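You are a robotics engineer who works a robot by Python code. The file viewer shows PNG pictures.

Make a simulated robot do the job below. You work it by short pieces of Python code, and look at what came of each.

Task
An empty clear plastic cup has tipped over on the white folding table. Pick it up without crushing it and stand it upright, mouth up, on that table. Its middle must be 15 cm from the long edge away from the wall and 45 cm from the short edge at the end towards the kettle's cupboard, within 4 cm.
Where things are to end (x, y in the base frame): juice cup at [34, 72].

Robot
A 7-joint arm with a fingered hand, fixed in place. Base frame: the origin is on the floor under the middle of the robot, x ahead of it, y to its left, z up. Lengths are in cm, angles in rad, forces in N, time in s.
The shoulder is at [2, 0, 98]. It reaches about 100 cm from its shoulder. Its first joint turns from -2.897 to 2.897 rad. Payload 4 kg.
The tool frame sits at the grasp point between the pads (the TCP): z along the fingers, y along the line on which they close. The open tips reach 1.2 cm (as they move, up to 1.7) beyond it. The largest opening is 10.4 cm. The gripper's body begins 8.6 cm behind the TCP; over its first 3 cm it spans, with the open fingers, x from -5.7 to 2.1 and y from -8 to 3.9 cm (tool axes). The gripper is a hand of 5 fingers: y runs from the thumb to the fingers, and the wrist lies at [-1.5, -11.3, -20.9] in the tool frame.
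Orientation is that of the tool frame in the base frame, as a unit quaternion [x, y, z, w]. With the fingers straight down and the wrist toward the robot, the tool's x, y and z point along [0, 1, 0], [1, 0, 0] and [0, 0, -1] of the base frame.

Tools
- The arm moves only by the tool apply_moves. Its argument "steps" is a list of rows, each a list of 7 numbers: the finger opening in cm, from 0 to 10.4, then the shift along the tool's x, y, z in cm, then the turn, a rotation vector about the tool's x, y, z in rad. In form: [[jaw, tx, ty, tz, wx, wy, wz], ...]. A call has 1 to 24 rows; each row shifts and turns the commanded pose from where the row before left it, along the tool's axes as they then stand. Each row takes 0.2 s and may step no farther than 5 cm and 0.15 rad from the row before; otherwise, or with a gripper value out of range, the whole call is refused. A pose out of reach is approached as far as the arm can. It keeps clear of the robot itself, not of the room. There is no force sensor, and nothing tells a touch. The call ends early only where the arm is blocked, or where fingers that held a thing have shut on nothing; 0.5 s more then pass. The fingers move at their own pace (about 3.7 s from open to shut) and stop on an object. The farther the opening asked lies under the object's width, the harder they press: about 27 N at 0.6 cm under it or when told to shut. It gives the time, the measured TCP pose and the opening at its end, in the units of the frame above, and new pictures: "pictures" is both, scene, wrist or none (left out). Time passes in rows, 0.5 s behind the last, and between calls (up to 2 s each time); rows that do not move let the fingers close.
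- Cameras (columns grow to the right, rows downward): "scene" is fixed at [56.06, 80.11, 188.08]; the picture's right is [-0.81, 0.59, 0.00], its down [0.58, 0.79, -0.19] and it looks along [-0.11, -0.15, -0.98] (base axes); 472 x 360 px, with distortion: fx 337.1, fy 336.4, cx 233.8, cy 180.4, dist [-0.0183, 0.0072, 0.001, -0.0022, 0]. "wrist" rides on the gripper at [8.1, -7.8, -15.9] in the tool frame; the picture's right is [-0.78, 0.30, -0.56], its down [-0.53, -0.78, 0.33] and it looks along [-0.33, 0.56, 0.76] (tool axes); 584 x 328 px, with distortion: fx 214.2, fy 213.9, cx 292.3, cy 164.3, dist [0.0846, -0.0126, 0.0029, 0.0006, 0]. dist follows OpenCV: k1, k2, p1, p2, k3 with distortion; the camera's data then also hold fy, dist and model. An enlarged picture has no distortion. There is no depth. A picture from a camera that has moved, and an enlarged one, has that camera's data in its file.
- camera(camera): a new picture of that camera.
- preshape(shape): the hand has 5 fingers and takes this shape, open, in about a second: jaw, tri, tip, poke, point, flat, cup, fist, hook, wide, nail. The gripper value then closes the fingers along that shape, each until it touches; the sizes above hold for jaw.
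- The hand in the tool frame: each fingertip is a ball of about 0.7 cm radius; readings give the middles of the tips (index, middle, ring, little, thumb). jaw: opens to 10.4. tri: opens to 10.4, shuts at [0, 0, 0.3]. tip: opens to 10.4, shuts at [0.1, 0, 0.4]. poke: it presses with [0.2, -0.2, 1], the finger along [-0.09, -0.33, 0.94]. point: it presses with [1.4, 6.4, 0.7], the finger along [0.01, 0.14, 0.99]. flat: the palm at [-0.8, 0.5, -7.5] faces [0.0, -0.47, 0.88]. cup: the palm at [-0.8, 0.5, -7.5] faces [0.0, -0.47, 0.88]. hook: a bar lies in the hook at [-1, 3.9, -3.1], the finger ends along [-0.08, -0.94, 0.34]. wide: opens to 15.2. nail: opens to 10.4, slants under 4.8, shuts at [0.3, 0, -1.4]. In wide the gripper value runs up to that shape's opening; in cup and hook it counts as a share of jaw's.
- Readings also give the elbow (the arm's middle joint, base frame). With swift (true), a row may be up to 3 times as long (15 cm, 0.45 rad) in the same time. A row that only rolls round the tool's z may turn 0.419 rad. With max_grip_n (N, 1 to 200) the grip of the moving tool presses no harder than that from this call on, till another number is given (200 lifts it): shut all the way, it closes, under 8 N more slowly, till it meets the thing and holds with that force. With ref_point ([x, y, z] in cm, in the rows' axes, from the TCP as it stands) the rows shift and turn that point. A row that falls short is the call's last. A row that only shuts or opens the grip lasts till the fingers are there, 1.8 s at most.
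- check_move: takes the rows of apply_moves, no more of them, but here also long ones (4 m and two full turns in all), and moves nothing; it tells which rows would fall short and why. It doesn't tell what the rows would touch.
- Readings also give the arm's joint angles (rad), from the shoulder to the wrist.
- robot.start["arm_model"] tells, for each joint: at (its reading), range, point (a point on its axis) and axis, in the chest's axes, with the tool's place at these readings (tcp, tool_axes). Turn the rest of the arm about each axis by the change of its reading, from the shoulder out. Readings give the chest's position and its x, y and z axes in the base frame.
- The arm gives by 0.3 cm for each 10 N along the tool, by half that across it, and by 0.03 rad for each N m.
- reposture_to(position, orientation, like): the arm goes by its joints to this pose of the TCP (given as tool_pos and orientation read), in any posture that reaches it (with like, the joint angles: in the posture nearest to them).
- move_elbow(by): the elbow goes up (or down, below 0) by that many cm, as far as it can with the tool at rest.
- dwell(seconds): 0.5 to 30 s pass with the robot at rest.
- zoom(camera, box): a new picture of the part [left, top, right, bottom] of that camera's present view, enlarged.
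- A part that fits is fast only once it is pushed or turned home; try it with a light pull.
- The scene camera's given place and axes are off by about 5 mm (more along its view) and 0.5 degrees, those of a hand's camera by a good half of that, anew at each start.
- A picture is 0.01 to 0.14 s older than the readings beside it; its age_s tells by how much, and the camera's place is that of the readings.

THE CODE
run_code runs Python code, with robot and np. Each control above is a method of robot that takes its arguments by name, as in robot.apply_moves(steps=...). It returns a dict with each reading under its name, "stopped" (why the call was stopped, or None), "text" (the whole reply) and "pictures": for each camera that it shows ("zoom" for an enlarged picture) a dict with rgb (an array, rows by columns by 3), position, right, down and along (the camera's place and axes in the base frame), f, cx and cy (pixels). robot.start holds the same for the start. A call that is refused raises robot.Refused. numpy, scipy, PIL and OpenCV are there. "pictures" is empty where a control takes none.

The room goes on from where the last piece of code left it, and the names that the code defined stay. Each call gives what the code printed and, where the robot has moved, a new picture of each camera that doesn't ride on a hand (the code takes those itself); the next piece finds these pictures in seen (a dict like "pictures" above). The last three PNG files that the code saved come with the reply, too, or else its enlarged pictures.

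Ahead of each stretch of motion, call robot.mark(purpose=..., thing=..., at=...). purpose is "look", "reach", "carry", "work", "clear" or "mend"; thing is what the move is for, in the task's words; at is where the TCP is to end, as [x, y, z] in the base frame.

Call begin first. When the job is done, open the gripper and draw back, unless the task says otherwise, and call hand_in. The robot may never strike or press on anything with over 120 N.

Request:
begin()

```text
The code runs in /workdir/runs/start0.
time_s: 0.0
tool_pos: [19.77, 43.46, 105.55]
orientation: [0.707, 0.707, 0.001, 0.0]
width: 10.38
shape: jaw
fingertips: [[0.6, 5.71, 0.32], [-1.15, 5.91, 0.39], [-2.71, 5.89, 0.01], [-4.33, 5.74, -1.86], [-0.01, -5.96, 0.19]]
joint angles: [-1.388, 0.148, 0.035, 1.667, -0.674, 1.288, 1.604]
elbow: [3.38, 5.8, 135.7]
chest position: [-0.02, -0.01, 97.97]
chest axes: [[1.0, 0.0, 0.0], [0.0, 1.0, 0.0], [0.0, 0.0, 1.0]]
at 0 s; pictures: scene
```

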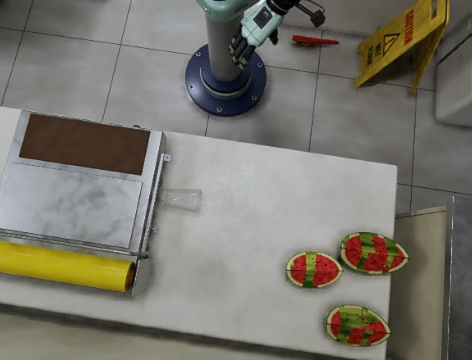

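```python
print(robot.start.keys())
print(robot.start['text'])
print(robot.start['arm_model'])
from PIL import Image
p=robot.start['pictures']['scene']
print({k:v for k,v in p.items() if k!='rgb'})
z=robot.zoom(camera='scene',box=[140,170,220,230])
zc=z['pictures']['zoom']
print({k:v for k,v in zc.items() if k!='rgb'}, zc['rgb'].shape)
Image.fromarray(zc['rgb']).save('z1.png')
w=robot.camera(camera='wrist')
wc=w['pictures']['wrist']
print({k:v for k,v in wc.items() if k!='rgb'})
Image.fromarray(wc['rgb']).resize((1168,656)).save('w1.png')
Image.fromarray(p['rgb']).resize((1416,1080),Image.LANCZOS).save('s1.png')
```

```text
dict_keys(['stopped', 'text', 'time_s', 'tool_pos', 'orientation', 'width', 'shape', 'fingertips', 'joint angles', 'elbow', 'chest position', 'chest axes', 'pictures', 'arm_model'])
time_s: 0.0
tool_pos: [19.77, 43.46, 105.55]
orientation: [0.707, 0.707, 0.001, 0.0]
width: 10.38
shape: jaw
fingertips: [[0.6, 5.71, 0.32], [-1.15, 5.91, 0.39], [-2.71, 5.89, 0.01], [-4.33, 5.74, -1.86], [-0.01, -5.96, 0.19]]
joint angles: [-1.388, 0.148, 0.035, 1.667, -0.674, 1.288, 1.604]
elbow: [3.38, 5.8, 135.7]
chest position: [-0.02, -0.01, 97.97]
chest axes: [[1.0, 0.0, 0.0], [0.0, 1.0, 0.0], [0.0, 0.0, 1.0]]
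{'at': [-1.38719, 0.14853, 0.03473, 1.66661, -0.67387, 1.28788, 1.60343], 'range': [[-2.86234, 2.86234], [-1.46608, 2.05949], [-2.56563, 2.56563], [0.03491, 2.6529], [-2.86234, 2.86234], [-2.00713, 2.00713], [-3.00197, 3.00197]], 'point': [[2.0, 0.0, -19.0], [2.0, 0.0, 0.0], [2.31, 1.66, 11.27], [3.03, 5.53, 37.58], [4.77, 17.2, 34.64], [8.46, 42.0, 28.4], [12.67, 42.0, 22.8]], 'axis': [[0.0, 0.0, -1.0], [-0.9832, 0.1826, 0.0], [0.027, 0.1455, 0.989], [-0.9889, 0.1487, 0.0051], [0.143, 0.9597, -0.2418], [-0.7982, -0.0326, -0.6014], [0.6018, 0.0001, -0.7987]], 'slides': [False, False, False, False, False, False, False], 'tcp': [19.81, 43.5, 7.47], 'tool_axes': [[0.0001, 1.0, 0.0001], [1.0, -0.0001, -0.0001], [-0.0001, 0.0001, -1.0]]}
{'position': array([ 56.06,  80.11, 188.08]), 'right': array([-0.8054,  0.5927,  0.    ]), 'down': array([ 0.5823,  0.7912, -0.1867]), 'along': array([-0.1106, -0.1503, -0.9824]), 'f': 337.1, 'cx': 233.8, 'cy': 180.4, 'fy': 336.4, 'dist': array([-0.0183,  0.0072,  0.001 , -0.0022,  0.    ]), 'model': 'radial', 'age_s': 0.09}
{'position': array([ 56.06,  80.11, 188.08]), 'right': array([-0.8054,  0.5927,  0.    ]), 'down': array([ 0.5823,  0.7912, -0.1867]), 'along': array([-0.1106, -0.1503, -0.9824]), 'f': 1989.6, 'cx': 553.5, 'cy': 62.6, 'age_s': 0.09} (357, 472, 3)
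{'position': array([ 12.02,  51.67, 121.29]), 'right': array([ 0.2958, -0.7764,  0.5565]), 'down': array([-0.7774, -0.5342, -0.3322]), 'along': array([ 0.5551, -0.3342, -0.7616]), 'f': 214.2, 'cx': 292.3, 'cy': 164.3, 'fy': 213.9, 'dist': array([ 0.0846, -0.0126,  0.0029,  0.0006,  0.    ]), 'model': 'radial', 'age_s': 0.03}
at 0 s; pictures: z1.png, w1.png, s1.png
```

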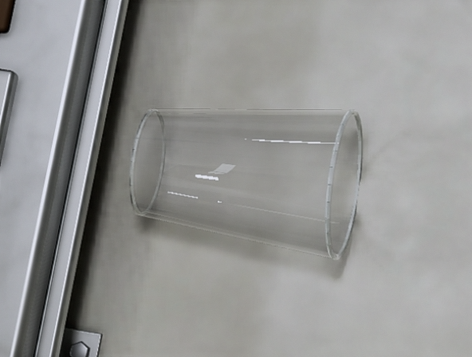

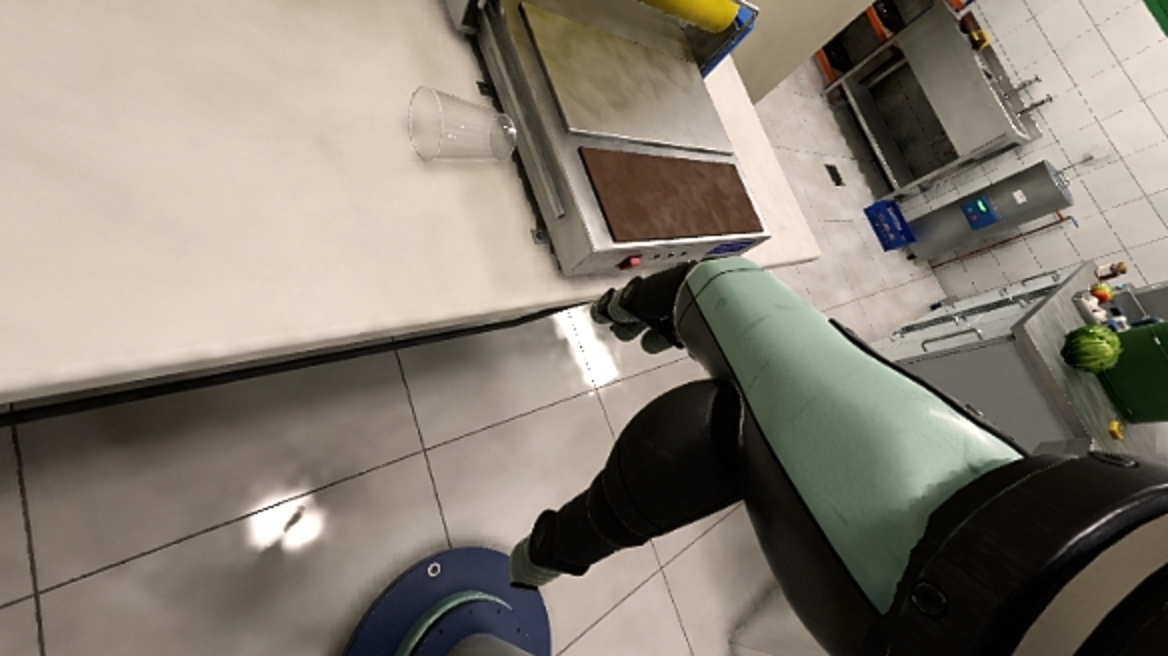

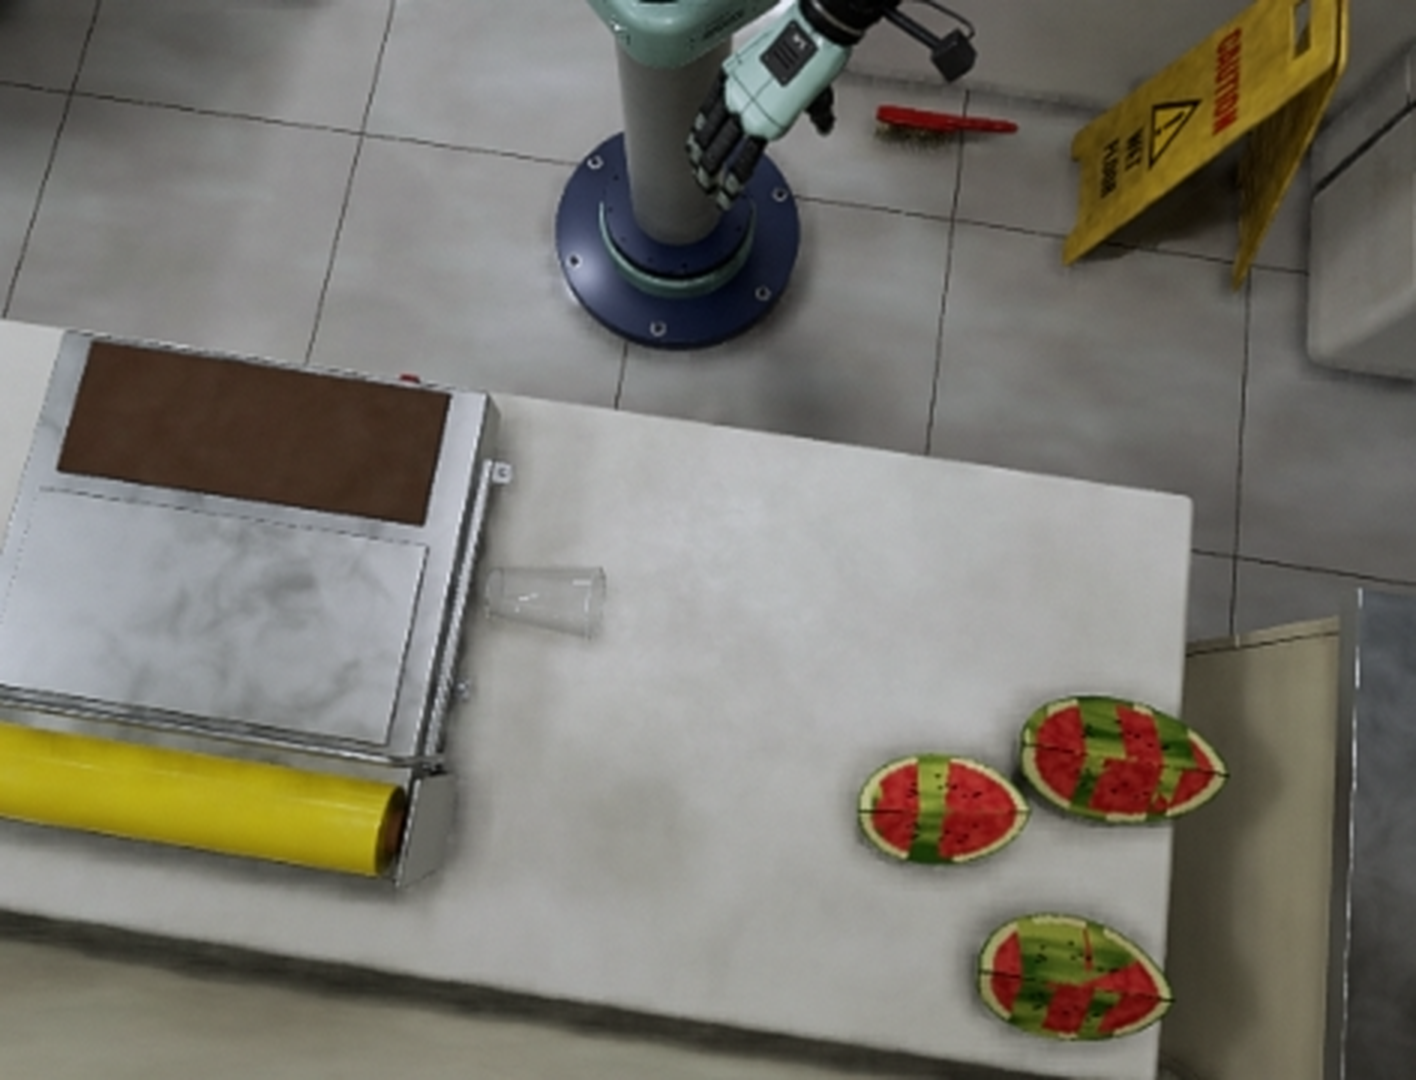

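```python
import cv2
from scipy.spatial.transform import Rotation as R
def info(c): return {k:v for k,v in c.items() if k!='rgb'}
def ray(c,u,v):
    if 'dist' in c:
        K=np.array([[c['f'],0,c['cx']],[0,c['fy'],c['cy']],[0,0,1]])
        x,y=cv2.undistortPoints(np.array([[[u,v]]],float),K,np.array(c['dist']))[0,0]
    else:
        x=(u-c['cx'])/c['f']; y=(v-c['cy'])/c['f']
    d=c['along']+x*c['right']+y*c['down']
    return np.array(c['position']),d/np.linalg.norm(d)
def onz(c,u,v,z):
    o,d=ray(c,u,v); return o+d*(z-o[2])/d[2]
def proj(c,P):
    P=np.atleast_2d(P)-c['position']
    X=np.stack([P@c['right'],P@c['down'],P@c['along']],1)
    if 'dist' in c:
        K=np.array([[c['f'],0,c['cx']],[0,c['fy'],c['cy']],[0,0,1]])
        return cv2.projectPoints(X,np.zeros(3),np.zeros(3),K,np.array(c['dist']))[0][:,0]
    return np.stack([X[:,0]/X[:,2]*c['f']+c['cx'],X[:,1]/X[:,2]*c['f']+c['cy']],1)
def tri(*rs):
    A=np.zeros((3,3));b=np.zeros(3)
    for o,d in rs:
        M=np.eye(3)-np.outer(d,d);A+=M;b+=M@o
    P=np.linalg.solve(A,b)
    return P,[np.linalg.norm(np.cross(P-o,d)) for o,d in rs]
def save(c,n,s=2): 
    im=Image.fromarray(c['rgb']); im.resize((im.width*s,im.height*s),Image.LANCZOS).save(n)
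wz=robot.zoom(camera='wrist',box=[190,30,290,90])['pictures']['zoom']; print(info(wz),wz['rgb'].shape)
save(wz,'wz.png')
wz2=robot.zoom(camera='wrist',box=[220,0,400,150])['pictures']['zoom']; print(info(wz2),wz2['rgb'].shape)
save(wz2,'wz2.png')
sz2=robot.zoom(camera='scene',box=[100,110,260,250])['pictures']['zoom']; print(info(sz2),sz2['rgb'].shape)
save(sz2,'sz2.png',3)
```

```text
{'position': array([ 12.02,  51.67, 121.29]), 'right': array([ 0.2958, -0.7764,  0.5565]), 'down': array([-0.7774, -0.5342, -0.3322]), 'along': array([ 0.5551, -0.3342, -0.7616]), 'f': 1200.3, 'cx': 578.1, 'cy': 735.4, 'age_s': 0.03} (327, 584, 3)
{'position': array([ 12.02,  51.67, 121.29]), 'right': array([ 0.2958, -0.7764,  0.5565]), 'down': array([-0.7774, -0.5342, -0.3322]), 'along': array([ 0.5551, -0.3342, -0.7616]), 'f': 485.2, 'cx': 253.6, 'cy': 359.4, 'age_s': 0.03} (327, 584, 3)
{'position': array([ 56.06,  80.11, 188.08]), 'right': array([-0.8054,  0.5927,  0.    ]), 'down': array([ 0.5823,  0.7912, -0.1867]), 'along': array([-0.1106, -0.1503, -0.9824]), 'f': 856.9, 'cx': 372.8, 'cy': 179.8, 'age_s': 0.09} (357, 472, 3)
at 0 s; pictures: wz.png, wz2.png, sz2.png
```

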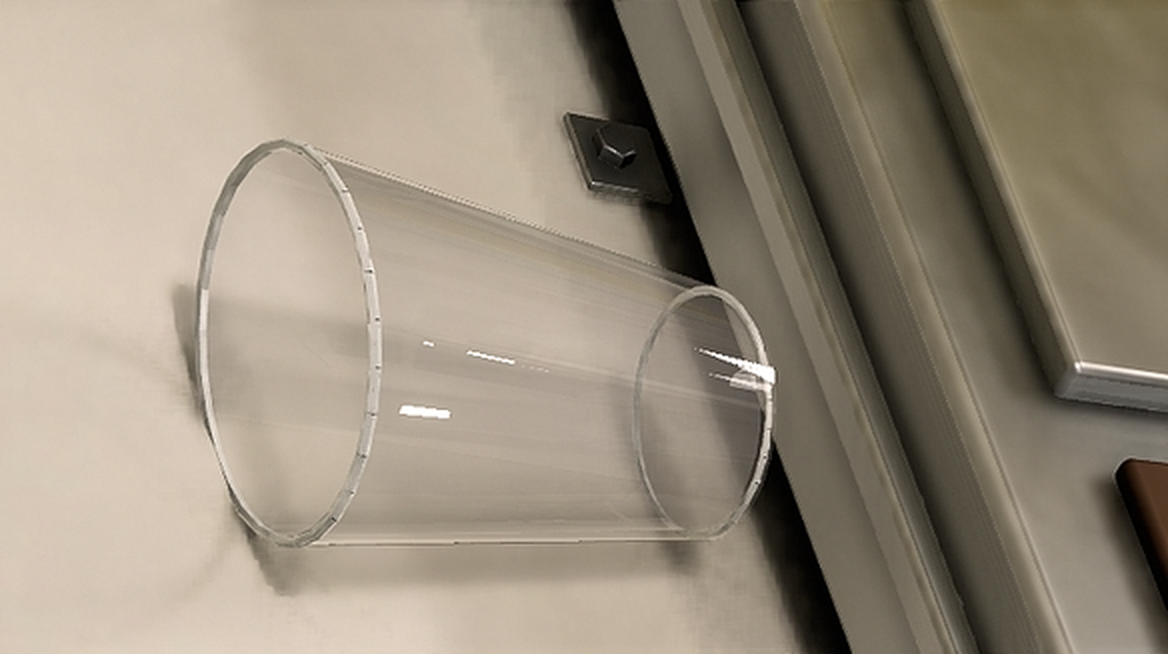

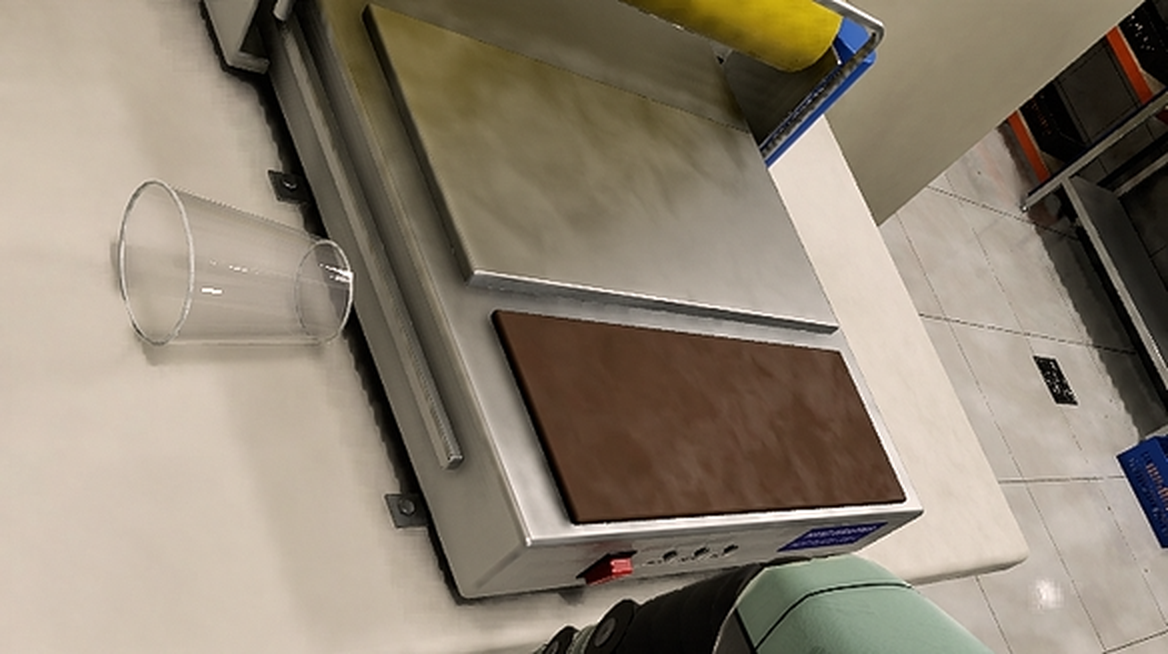

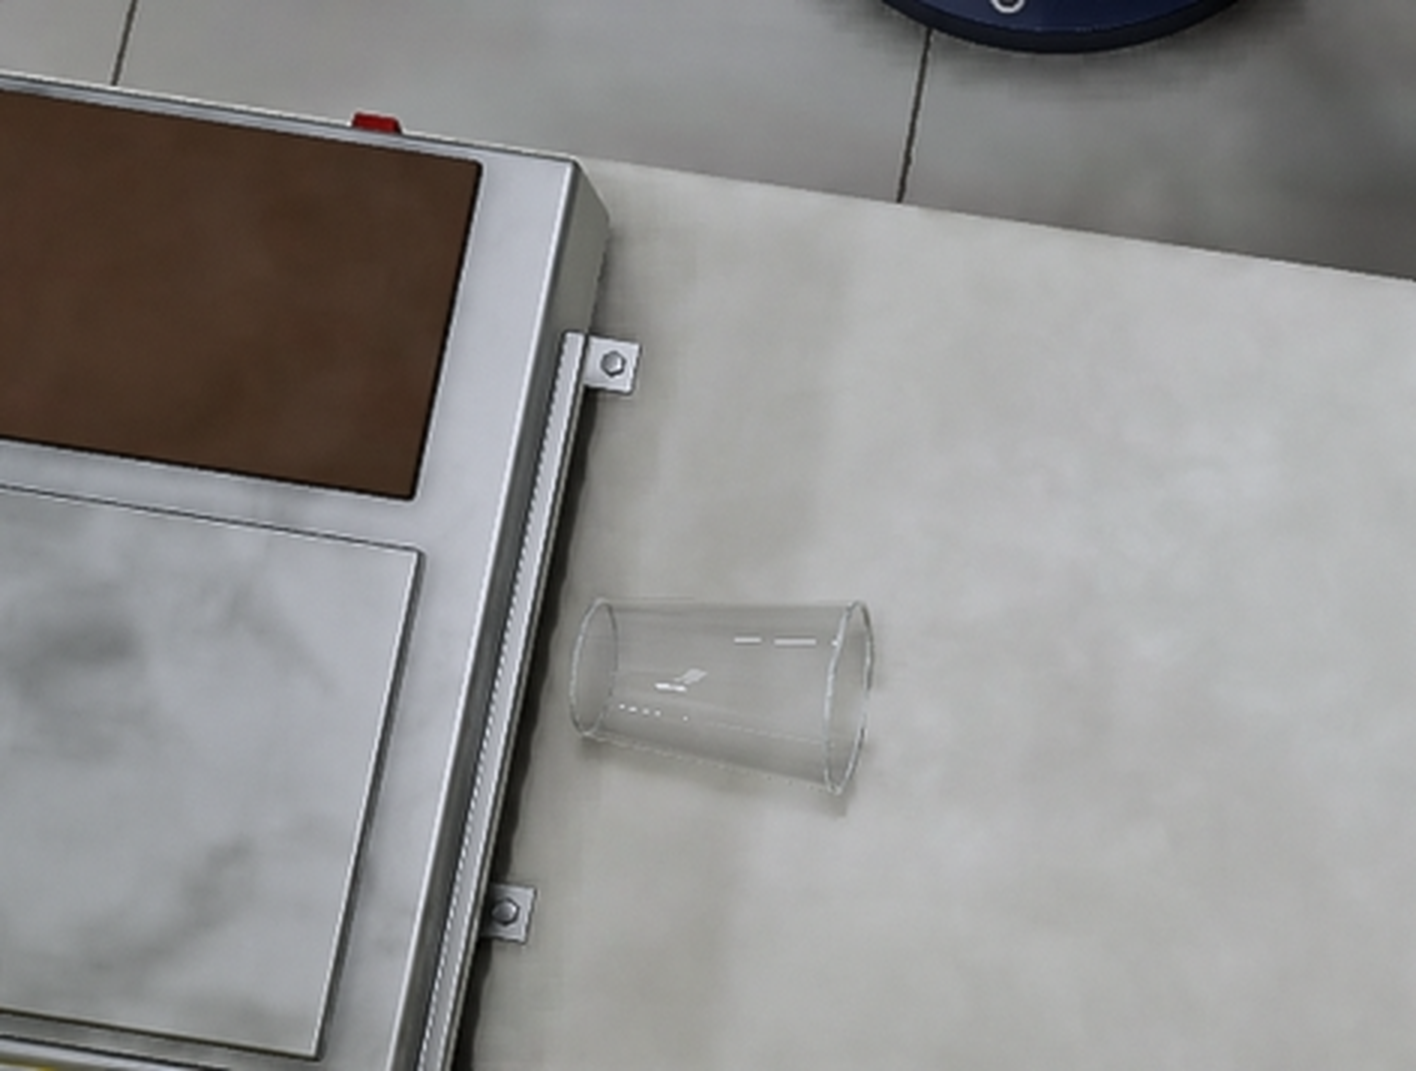

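```python
def px(u,v,s): return ((u+.5)/s-.5,(v+.5)/s-.5)
pairs={'bolt1':((613,363),(408,509)),'bolt2':((505,911),(288,183)),
'brown_c1':((481,163),(577,522)),'brown_c2':((412,497),(495,312)),
'plate_c1':((419,550),(474,274)),'plate_c2':((318,1056),(369,5)),'body_c':((574,160),(529,545)),'rail_end':((574,334),(455,459)),
'tab1a':((641,343),(394,527)),'tab1b':((632,393),(385,494)),'tab2a':((536,887),(277,199)),'tab2b':((527,941),(267,171))}
for k,(a,b) in pairs.items():
    P,e=tri(ray(sz2,*px(*a,3)),ray(wz2,*px(*b,2))); print(k,P.round(2),np.round(e,2))
print('mouth',tri(ray(zc,344.5,185),ray(wz,*px(289,343,2))))
print('base',tri(ray(zc,148,162),ray(wz,*px(704,412,2))))
save(zc,'z1.png',3)
```

```text
bolt1 [56.94 42.35 73.08] [0.37 0.37]
bolt2 [74.7  60.46 73.46] [0.57 0.57]
brown_c1 [56.5  34.38 81.77] [0.29 0.29]
brown_c2 [66.96 45.09 82.03] [0.35 0.35]
plate_c1 [67.9  47.41 82.52] [0.44 0.44]
plate_c2 [82.5 62.3 82.7] [0.42 0.42]
body_c [53.15 36.38 80.98] [0.34 0.34]
rail_end [57.53 42.2  78.71] [0.46 0.46]
tab1a [55.33 42.36 72.69] [0.54 0.54]
tab1b [57.01 44.05 72.86] [0.45 0.45]
tab2a [73.05 60.35 73.1 ] [0.59 0.59]
tab2b [74.71 62.04 73.07] [0.55 0.55]
mouth (array([57.00211229, 62.17095383, 76.91199006]), [np.float64(0.41718187125117184), np.float64(0.4171818712511776)])
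base (array([65.29315533, 54.32185616, 75.94205764]), [np.float64(0.3995174063877217), np.float64(0.3995174063877258)])
at 0 s; pictures: z1.png
```

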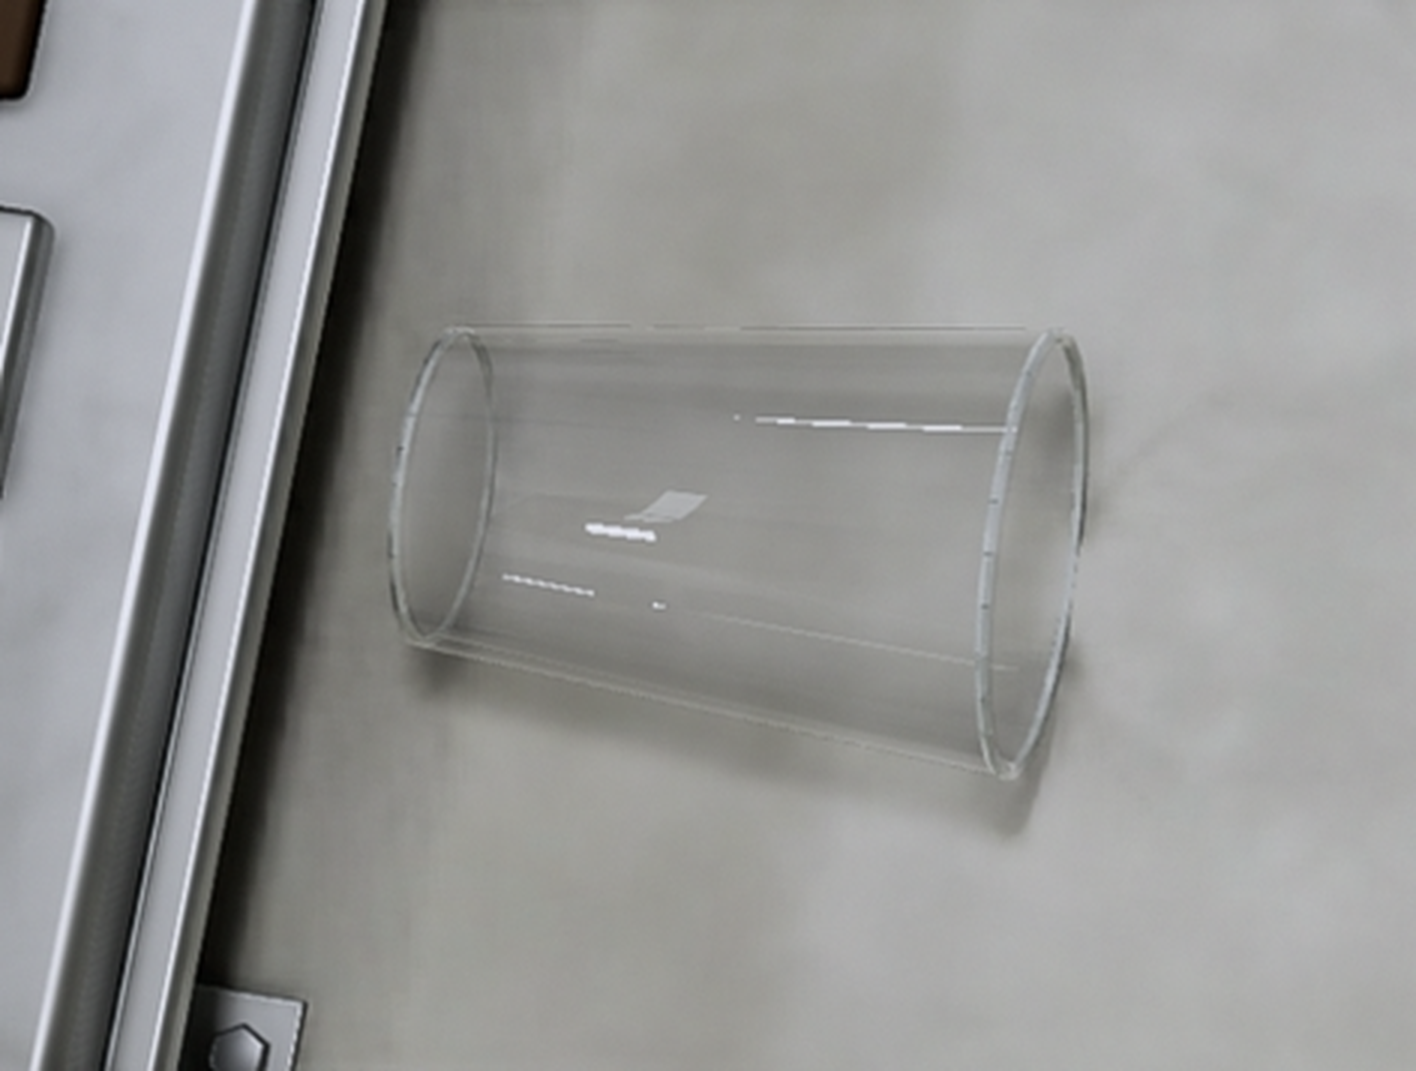

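```python
from scipy.optimize import least_squares
from scipy.spatial.transform import Slerp
ZT=72.6
e1=onz(p,*px(505,393,3),ZT); cn=onz(p,*px(1192,496,3),ZT); e2=onz(p,*px(1158,1070,3),ZT)
print(e1,cn,e2)
u=(e1-cn)/np.linalg.norm(e1-cn); v=(e2-cn)/np.linalg.norm(e2-cn); print(u,v,u@v,'goal by edges',cn+45*u+15*v)
for n,uv in {'melon1':(860,810),'melon2':(1022,745)}.items(): print(n,onz(p,*px(*uv,3),ZT+6))
def circ(C,a,r,n=360):
    a=a/np.linalg.norm(a); h=np.array([0,0,1.]) if abs(a[2])<.9 else np.array([1.,0,0])
    b1=np.cross(a,h);b1/=np.linalg.norm(b1);b2=np.cross(a,b1);t=np.linspace(0,2*np.pi,n)
    return C+r*(np.outer(np.cos(t),b1)+np.outer(np.sin(t),b2))
def dpoly(pts,poly):
    A=poly[:-1];B=poly[1:];D=B-A;out=[]
    for q in pts:
        t=np.clip(((q-A)*D).sum(1)/((D*D).sum(1)+1e-12),0,1);E=A+t[:,None]*D-q;d=np.linalg.norm(E,axis=1);i=d.argmin()
        out.append(d[i]*np.sign(D[i,0]*E[i,1]-D[i,1]*E[i,0]))
    return np.array(out)
def P2(l,s): return np.array([px(*q,s) for q in l])
s_m=P2([(1055,331),(1030,365),(1008,430),(992,502),(985,555),(982,606),(981,700),(990,760),(1008,777),(1035,735),(1060,655),(1078,560),(1086,470),(1084,390),(1072,342)],3)
s_b=P2([(456,328),(430,360),(411,412),(398,470),(391,540),(398,610),(420,645),(450,618),(478,550),(492,470),(492,390),(478,343)],3)
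w_m=P2([(282,140),(245,162),(215,215),(201,290),(201,370),(213,450),(240,515),(290,546),(335,520),(365,455),(379,368),(372,270),(348,190),(318,152)],2)
w_b=P2([(706,286),(670,305),(645,350),(635,415),(645,485),(670,525),(705,539),(745,510),(768,455),(773,400),(760,335),(735,297)],2)
def cupmodel(x):
    B=x[:3];a=np.array([np.cos(x[3])*np.cos(x[4]),np.sin(x[3])*np.cos(x[4]),np.sin(x[4])]);return B,a,x[5],x[6],x[7]
def shifted(c,d): c=dict(c);c['position']=c['position']+d;return c
def res(x):
    B,a,L,rb,rm=cupmodel(x);cb=circ(B,a,rb);cm=circ(B+L*a,a,rm);s=shifted(zc,x[8:11])
    return np.r_[dpoly(s_m,proj(s,cm)),dpoly(s_b,proj(s,cb)),dpoly(w_m,proj(wz,cm)),dpoly(w_b,proj(wz,cb)),x[8:11]/1.0]
f=least_squares(res,[65.3,54.3,75.9,2.38,.1,11.4,3,4.2,0,0,0]);print(f.x.round(3),np.sqrt((f.fun**2).mean()))
B,a,L,rb,rm=cupmodel(f.x);print(B,B+L*a,'low pts',B[2]-rb*np.cos(f.x[4]),(B+L*a)[2]-rm*np.cos(f.x[4]),np.degrees(np.arctan((rm-rb)/L)))
```

```text
[51.2724606  33.77998561 72.6       ] [-6.83538499 92.22009576 72.6       ] [ 37.83833589 137.41833201  72.6       ]
[ 0.70508804 -0.70911978  0.        ] [0.70296796 0.71122152 0.        ] -0.008686951220984127 goal by edges [35.43809603 70.97802857 72.6       ]
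melon1 [47.38602867 96.30059298 78.6       ]
melon2 [ 29.34270139 101.28321592  78.6       ]
[64.479 54.652 76.33   2.387  0.084 11.412  3.023  4.229 -0.924  0.722
  0.28 ] 0.5849472392044399
[64.4786264  54.65223373 76.33018591] [56.19717209 62.44500904 77.2919895 ] low pts 73.31782536667767 73.07754910525449 6.034346696926772
at 0 s; pictures: none, as the robot has not moved
```

```python
def Rdown(yawx):
    x=np.array([np.cos(yawx),np.sin(yawx),0]);z=np.array([0,0,-1.]);return R.from_matrix(np.stack([x,np.cross(z,x),z],1))
def Rside(th,pitch):
    z=np.array([np.cos(th)*np.cos(pitch),np.sin(th)*np.cos(pitch),-np.sin(pitch)]);y=np.array([np.sin(th),-np.cos(th),0]);return R.from_matrix(np.stack([np.cross(y,z),y,z],1))
def rows_of(p0,R0,poses,jaw):
    out=[]
    for i,(p1,R1) in enumerate(poses):
        j=jaw[i] if hasattr(jaw,'__len__') else jaw
        out.append([float(j)]+[float(q) for q in R0.inv().apply(p1-p0)]+[float(q) for q in (R0.inv()*R1).as_rotvec()]);p0,R0=p1,R1
    return out
def ease(n): 
    t=np.arange(1,n+1)/n; return t*t*(3-2*t)
def line(p0,R0,p1,R1,n):
    rv=(R0.inv()*R1).as_rotvec();return [(p0+(p1-p0)*s,R0*R.from_rotvec(rv*s)) for s in ease(n)]
cp=np.array(robot.start['tool_pos']);cR=R.from_quat(robot.start['orientation'])
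G=np.array([59.2,59.7,76.9]);RG=Rdown(2.387)
for th in (85,100,115,137):
    RP=Rside(np.radians(th),np.radians(6))
    poses=[(G+[0,0,11],RG),(G,RG),(G+[-2,2,12],RG),(np.array([34,72,87.]),RP),(np.array([34,72,80.5]),RP),(np.array([34,72,83])-10*RP.apply([0,0,1]),RP)]
    r=robot.check_move(steps=rows_of(cp,cR,poses,10.4));print(th,r['text'])
```

```text
85 every row is in reach
fingertips at the last pose, as now bent (base frame): [[38.9, 62.0, 84.5], [39.0, 61.9, 82.8], [39.0, 61.3, 81.1], [38.6, 59.3, 79.8], [27.3, 62.8, 83.9]]
100 every row is in reach
fingertips at the last pose, as now bent (base frame): [[41.4, 63.6, 84.5], [41.5, 63.5, 82.8], [41.6, 63.0, 81.1], [41.7, 60.9, 79.8], [29.9, 61.4, 83.9]]
115 every row is in reach
fingertips at the last pose, as now bent (base frame): [[43.3, 65.8, 84.5], [43.4, 65.7, 82.8], [43.7, 65.2, 81.1], [44.3, 63.3, 79.8], [32.8, 60.7, 83.9]]
137 every row is in reach
fingertips at the last pose, as now bent (base frame): [[45.0, 69.7, 84.5], [45.1, 69.7, 82.8], [45.5, 69.3, 81.1], [46.9, 67.8, 79.8], [37.1, 61.0, 83.9]]
at 0 s; pictures: scene
```

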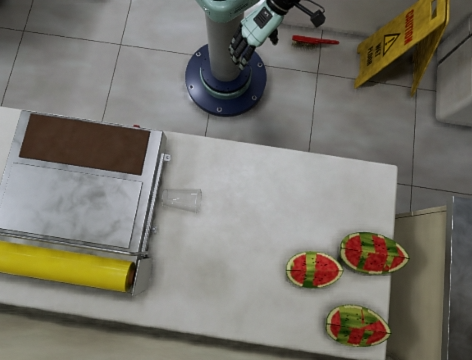

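```python
def go(poses,jaw,**kw):
    global cp,cR
    rows=rows_of(cp,cR,poses,jaw)
    A=np.array(rows);print('max step',np.linalg.norm(A[:,1:4],axis=1).max().round(2),np.linalg.norm(A[:,4:],axis=1).max().round(3))
    r=robot.apply_moves(steps=rows,**kw);cp,cR=poses[-1];print(r['text'],'\nstopped',r['stopped'],'cmd',cp,cR.as_quat().round(3));return r
robot.mark(purpose='reach',thing='clear plastic cup',at=[float(q) for q in G])
r1=go(line(cp,cR,G+[0,0,10],RG,16),10.4,pictures='wrist')
w2=r1['pictures']['wrist'];save(w2,'w2.png');print(info(w2))
def boxof(c,pts,m=10):
    q=proj(c,pts);H,W=c['rgb'].shape[:2]
    return [int(max(0,q[:,0].min()-m)),int(max(0,q[:,1].min()-m)),int(min(W,q[:,0].max()+m)),int(min(H,q[:,1].max()+m))]
bx=boxof(w2,np.r_[circ(B,a,rb),circ(B+L*a,a,rm)],15);print(bx)
wz3=robot.zoom(camera='wrist',box=bx)['pictures']['zoom'];save(wz3,'wz3.png');print(info(wz3))
```

```text
max step 4.34 0.076
time_s: 4.0
tool_pos: [59.33, 59.84, 86.77]
orientation: [0.368, 0.93, -0.001, 0.0]
width: 10.38
shape: jaw
fingertips: [[0.6, 5.71, 0.32], [-1.15, 5.91, 0.39], [-2.71, 5.89, 0.01], [-4.33, 5.74, -1.86], [-0.01, -5.96, 0.19]]
joint angles: [-0.668, 1.136, 0.374, 0.637, -0.407, 0.764, 0.105]
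elbow: [29.14, 21.63, 114.04]
joints allow a turn about the tool's z of: [0.873, -0.524]
chest position: [-0.02, -0.01, 97.97]
chest axes: [[1.0, 0.0, 0.0], [0.0, 1.0, 0.0], [0.0, 0.0, 1.0]] 
stopped None cmd [59.2 59.7 86.9] [ 0.368  0.93   0.    -0.   ]
{'position': array([ 48.06,  59.82, 102.7 ]), 'right': array([ 0.7693, -0.3138,  0.5565]), 'down': array([-0.1419, -0.9333, -0.33  ]), 'along': array([ 0.6229,  0.1749, -0.7625]), 'f': 214.2, 'cx': 292.3, 'cy': 164.3, 'fy': 213.9, 'dist': array([ 0.0846, -0.0126,  0.0029,  0.0006,  0.    ]), 'model': 'radial', 'age_s': 0.028}
[177, 159, 320, 286]
{'position': array([ 48.06,  59.82, 102.7 ]), 'right': array([ 0.7693, -0.3138,  0.5565]), 'down': array([-0.1419, -0.9333, -0.33  ]), 'along': array([ 0.6229,  0.1749, -0.7625]), 'f': 567.2, 'cx': 404.8, 'cy': 14.2, 'age_s': 0.028}
at 4 s; pictures: scene, w2.png, wz3.png
```

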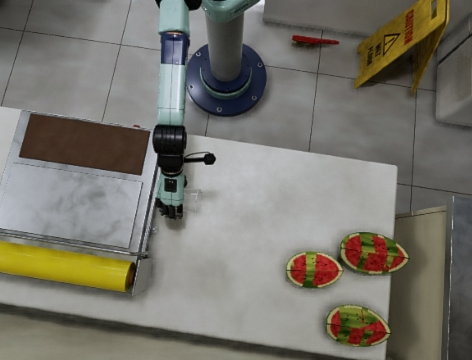

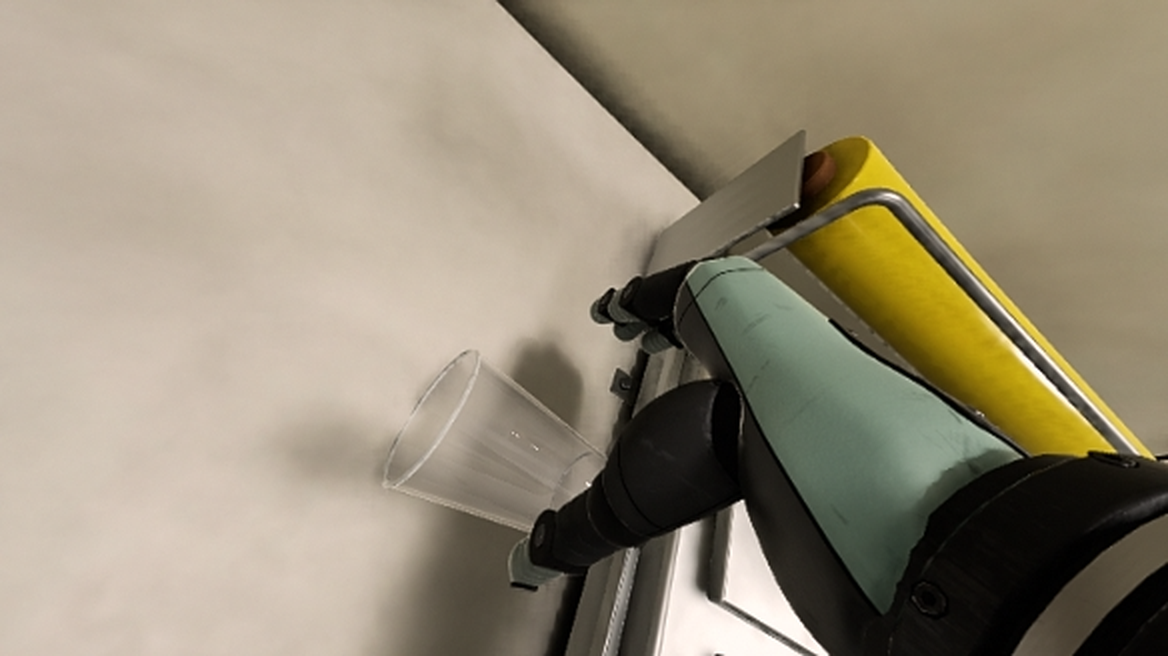

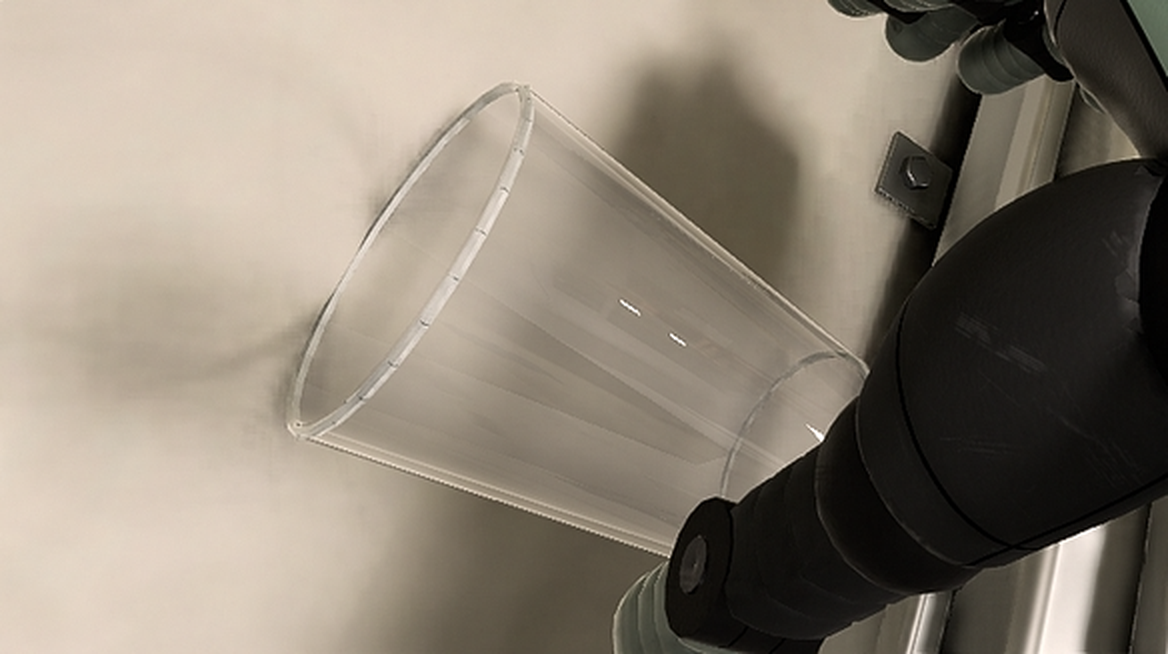

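```python
w3_m=P2([(512,84),(480,100),(440,138),(395,193),(355,255),(318,322),(295,380),(288,420),(298,436),(330,428),(365,403),(398,367),(430,326),(460,281),(487,235),(510,192),(524,153),(533,110),(528,89)],2)
w3_b=P2([(838,351),(805,360),(772,388),(742,428),(724,470),(720,492),(864,368)],2)
def res2(x):
    B,a,L,rb,rm=cupmodel(x);cb=circ(B,a,rb);cm=circ(B+L*a,a,rm);s=shifted(zc,x[8:11]);w=shifted(wz,x[11:14])
    return np.r_[dpoly(s_m,proj(s,cm)),dpoly(s_b,proj(s,cb)),dpoly(w_m,proj(w,cm)),dpoly(w_b,proj(w,cb)),dpoly(w3_m,proj(wz3,cm)),dpoly(w3_b,proj(wz3,cb)),x[8:11]/0.8,x[11:14]/0.2]
f2=least_squares(res2,np.r_[f.x,0,0,0]);print(f2.x.round(3),np.sqrt((f2.fun**2).mean()))
B,a,L,rb,rm=cupmodel(f2.x);print(B,B+L*a,'low pts',B[2]-rb*np.cos(f2.x[4]),(B+L*a)[2]-rm*np.cos(f2.x[4]))
print('grasp',B+7.6*a)
for k,(q1,q2) in {'tabA':((563,113),(897,131)),'tabB':((589,181),(875,188)),'bolt':((615,139),(917,171))}.items():
    print(k,tri(ray(wz,*px(*q1,2)),ray(wz3,*px(*q2,2))))
Rm=R.from_quat(r1['orientation']);pm=np.array(r1['tool_pos'])
print('tips px',proj(w2,pm+Rm.apply(r1['fingertips']))*2)
print('cup in tool', Rm.inv().apply(B+7.6*a-pm),Rm.inv().apply(a))
```

```text
[ 6.4283e+01  5.4649e+01  7.6688e+01  2.3910e+00  9.4000e-02  1.1385e+01
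  3.0010e+00  4.1960e+00 -1.0990e+00  5.8700e-01  1.9600e-01  1.0500e-01
  1.2000e-02  1.3500e-01] 0.8299406509871247
[64.28270454 54.64947414 76.68816235] [55.9960607  62.38244247 77.75956079] low pts 73.70081698677083 73.58261379800663
grasp [58.75093135 59.81163964 77.40337749]
tabA (array([74.41857586, 62.47952757, 73.15511115]), [np.float64(0.02647918891669113), np.float64(0.026479188916687612)])
tabB (array([72.33372399, 60.79347684, 73.554303  ]), [np.float64(0.004215116787916687), np.float64(0.004215116787902547)])
bolt (array([73.970047  , 60.91753583, 73.96107947]), [np.float64(0.011927837787675604), np.float64(0.01192783778766603)])
tips px [[600.83429881 309.244943  ]
 [625.87479351 324.74360192]
 [651.59648772 338.08592355]
 [698.18800807 345.56464737]
 [527.92527405 557.62043195]]
cup in tool [ 0.40976582 -0.39949734  9.36708257] [ 0.99548883 -0.00290008 -0.09483449]
at 4 s; pictures: none, as the robot has not moved
```

```python
G=np.array([58.65,59.70,77.25]);RG=Rdown(2.39)
robot.mark(purpose='reach',thing='clear plastic cup',at=[float(q) for q in G])
poses=line(cp,cR,G,RG,7)+[(G,RG)]*3
r2=go(poses,[10.4]*8+[0,0],max_grip_n=4,pictures='wrist')
w3=r2['pictures']['wrist'];save(w3,'w3.png')
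bx=boxof(w3,np.r_[circ(B,a,rb),circ(B+L*a,a,rm)],15);print(bx)
wz4=robot.zoom(camera='wrist',box=bx)['pictures']['zoom'];save(wz4,'wz4.png');print(info(wz4))
```

```text
max step 2.06 0.001
time_s: 7.9
tool_pos: [58.61, 59.87, 76.94]
orientation: [0.369, 0.929, -0.001, 0.0]
width: 6.37
shape: jaw
fingertips: [[0.6, 4.11, 0.47], [-1.09, 3.92, 0.46], [-2.72, 3.94, 0.01], [-4.15, 4.03, -1.22], [0.19, -3.98, 0.27]]
joint angles: [-0.677, 1.229, 0.325, 0.723, -0.422, 0.585, 0.152]
elbow: [29.92, 22.56, 111.01]
joints allow a turn about the tool's z of: [1.047, -0.698]
chest position: [-0.02, -0.01, 97.97]
chest axes: [[1.0, 0.0, 0.0], [0.0, 1.0, 0.0], [0.0, 0.0, 1.0]] 
stopped None cmd [58.65 59.7  77.25] [0.367 0.93  0.    0.   ]
[209, 124, 388, 289]
{'position': array([47.57, 59.82, 92.87]), 'right': array([ 0.7672, -0.3149,  0.5588]), 'down': array([-0.143 , -0.9332, -0.3296]), 'along': array([ 0.6252,  0.1729, -0.761 ]), 'f': 434.1, 'cx': 279.9, 'cy': 81.6, 'age_s': 0.036}
at 8 s; pictures: scene, w3.png, wz4.png
```

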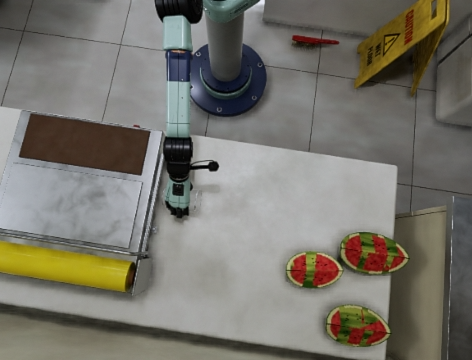

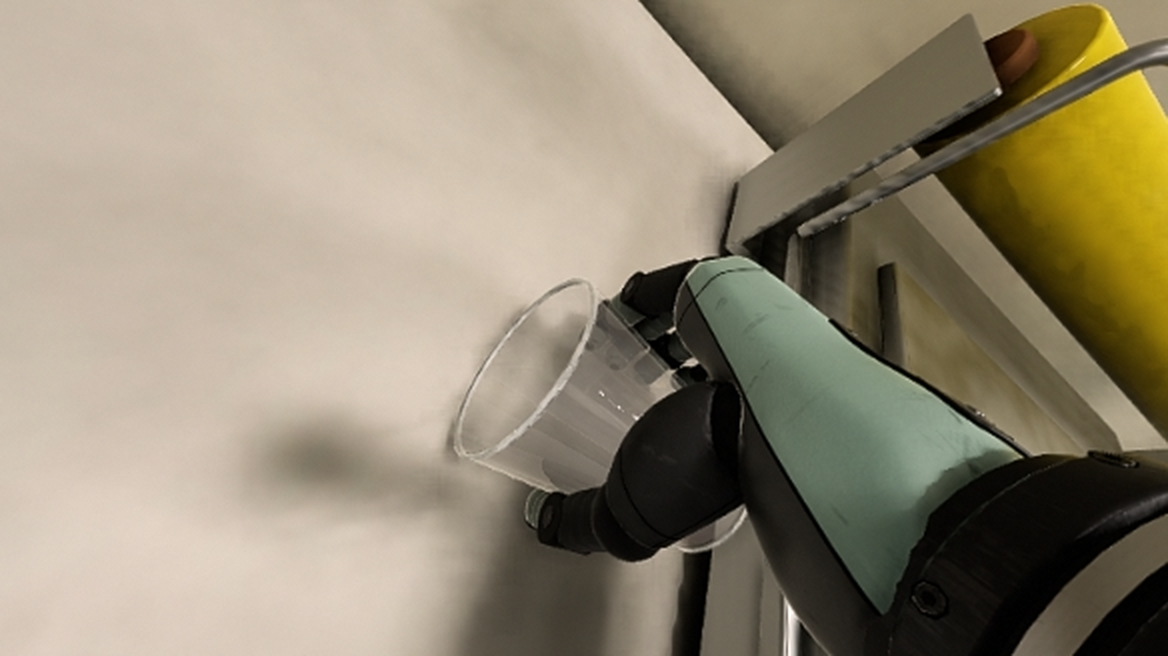

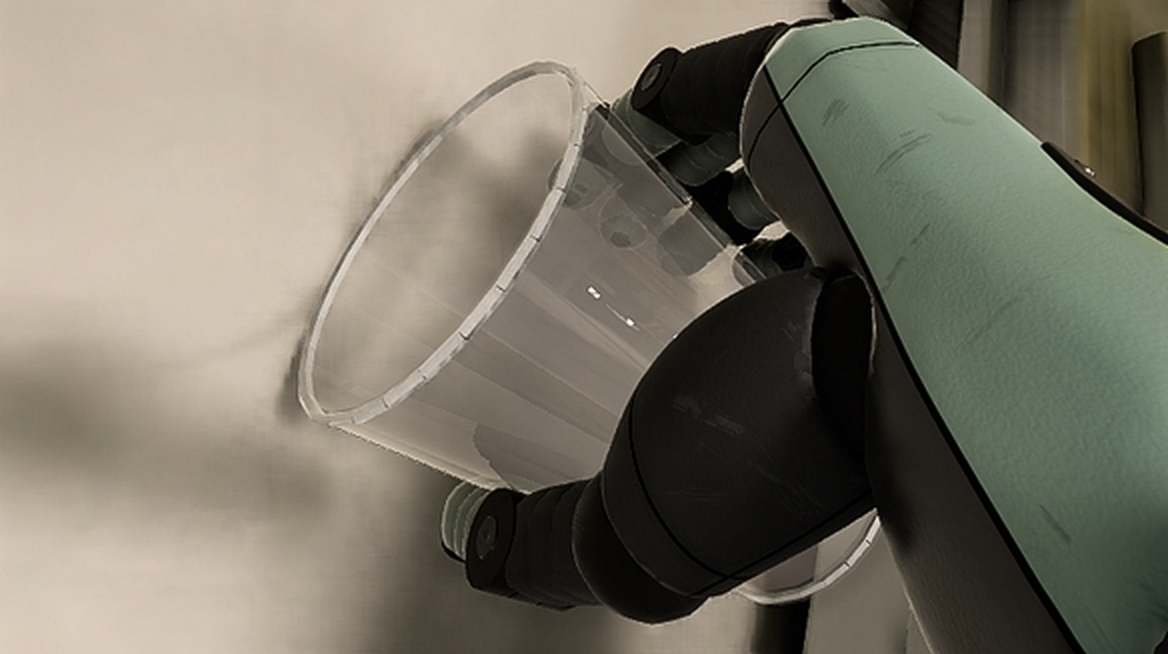

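```python
def fitpose(obs,x0):
    def rs(x):
        M=x[:3];aa=x[3:6]/np.linalg.norm(x[3:6]);o=[[ (np.linalg.norm(x[3:6])-1)*10]]
        for c,m,b in obs:
            if m is not None:o.append(dpoly(m,proj(c,circ(M,aa,rm))))
            if b is not None:o.append(dpoly(b,proj(c,circ(M-L*aa,aa,rb))))
        return np.concatenate(o)
    g=least_squares(rs,x0);return g.x[:3],g.x[3:6]/np.linalg.norm(g.x[3:6]),np.sqrt((g.fun**2).mean())
m4=P2([(548,62),(515,72),(470,102),(425,148),(380,203),(340,265),(310,330),(299,385),(312,415),(335,425),(385,408),(428,378),(468,338),(505,292),(540,241),(567,190),(583,143),(587,100),(573,70)],2)
b4=P2([(878,522),(868,547),(848,570),(815,592),(780,602),(750,598)],2)
M4,a4,e=fitpose([(wz4,m4,b4)],np.r_[B+L*a,a]);print(M4,M4-L*a4,a4,e)
def intool(r,M,aa):
    Rm=R.from_quat(r['orientation']);pm=np.array(r['tool_pos']);Mt=Rm.inv().apply(M-pm);at=Rm.inv().apply(aa)
    print('mouth',Mt.round(2),'base',(Mt-L*at).round(2),'axis',at.round(3))
    for t in r['fingertips']:
        d=np.array(t)-(Mt-L*at);h=d@at;rad=d-h*at;print('  h',h.round(2),'rad',rad.round(2),'gap',(np.linalg.norm(rad)-(rb+(rm-rb)*h/L)).round(2))
    return Mt,at
Mt,at=intool(r2,M4,a4)
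print(fitpose([(wz4,m4,None)],np.r_[B+L*a,a]))
sz=robot.zoom(camera='scene',box=[140,165,230,235])['pictures']['zoom'];save(sz,'sz.png',3)
rr=robot.zoom(camera='wrist',box=bx);wz5=rr['pictures']['zoom'];print(rr['text'])
def overlay(c,M,aa,n,s=2):
    im=np.array(Image.fromarray(c['rgb']).resize((c['rgb'].shape[1]*s,c['rgb'].shape[0]*s),Image.LANCZOS))
    for C,r_ in ((M,rm),(M-L*aa,rb)):
        for q in proj(c,circ(C,aa,r_,40)): cv2.circle(im,tuple(int(round(k)) for k in (q+.5)*s-.5),2,(255,0,0),-1)
    Image.fromarray(im).save(n)
overlay(wz5,M4,a4,'wz5.png')
```

```text
[56.24153871 62.38441409 77.99984809] [64.36600953 54.49911213 76.80396055] [-0.71362028  0.69261266  0.10504187] 0.7600121830126799
mouth [ 3.45  0.2  -1.06] base [-7.87  0.04  0.14] axis [ 0.994  0.014 -0.106]
  h 8.45 rad [0.07 3.95 1.22] gap 0.25
  h 6.76 rad [0.06 3.78 1.03] gap 0.21
  h 5.19 rad [-0.01  3.82  0.42] gap 0.3
  h 3.9 rad [-0.16  3.93 -0.95] gap 0.64
  h 7.95 rad [ 0.16 -4.13  0.97] gap 0.41
(array([56.31559429, 62.40930157, 77.85199544]), array([-0.71401454,  0.69066484,  0.11474022]), np.float64(0.4909098681614306))
2.03 times; it has an f, cx and cy of its own
at 8 s; pictures: sz.png, wz5.png
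```

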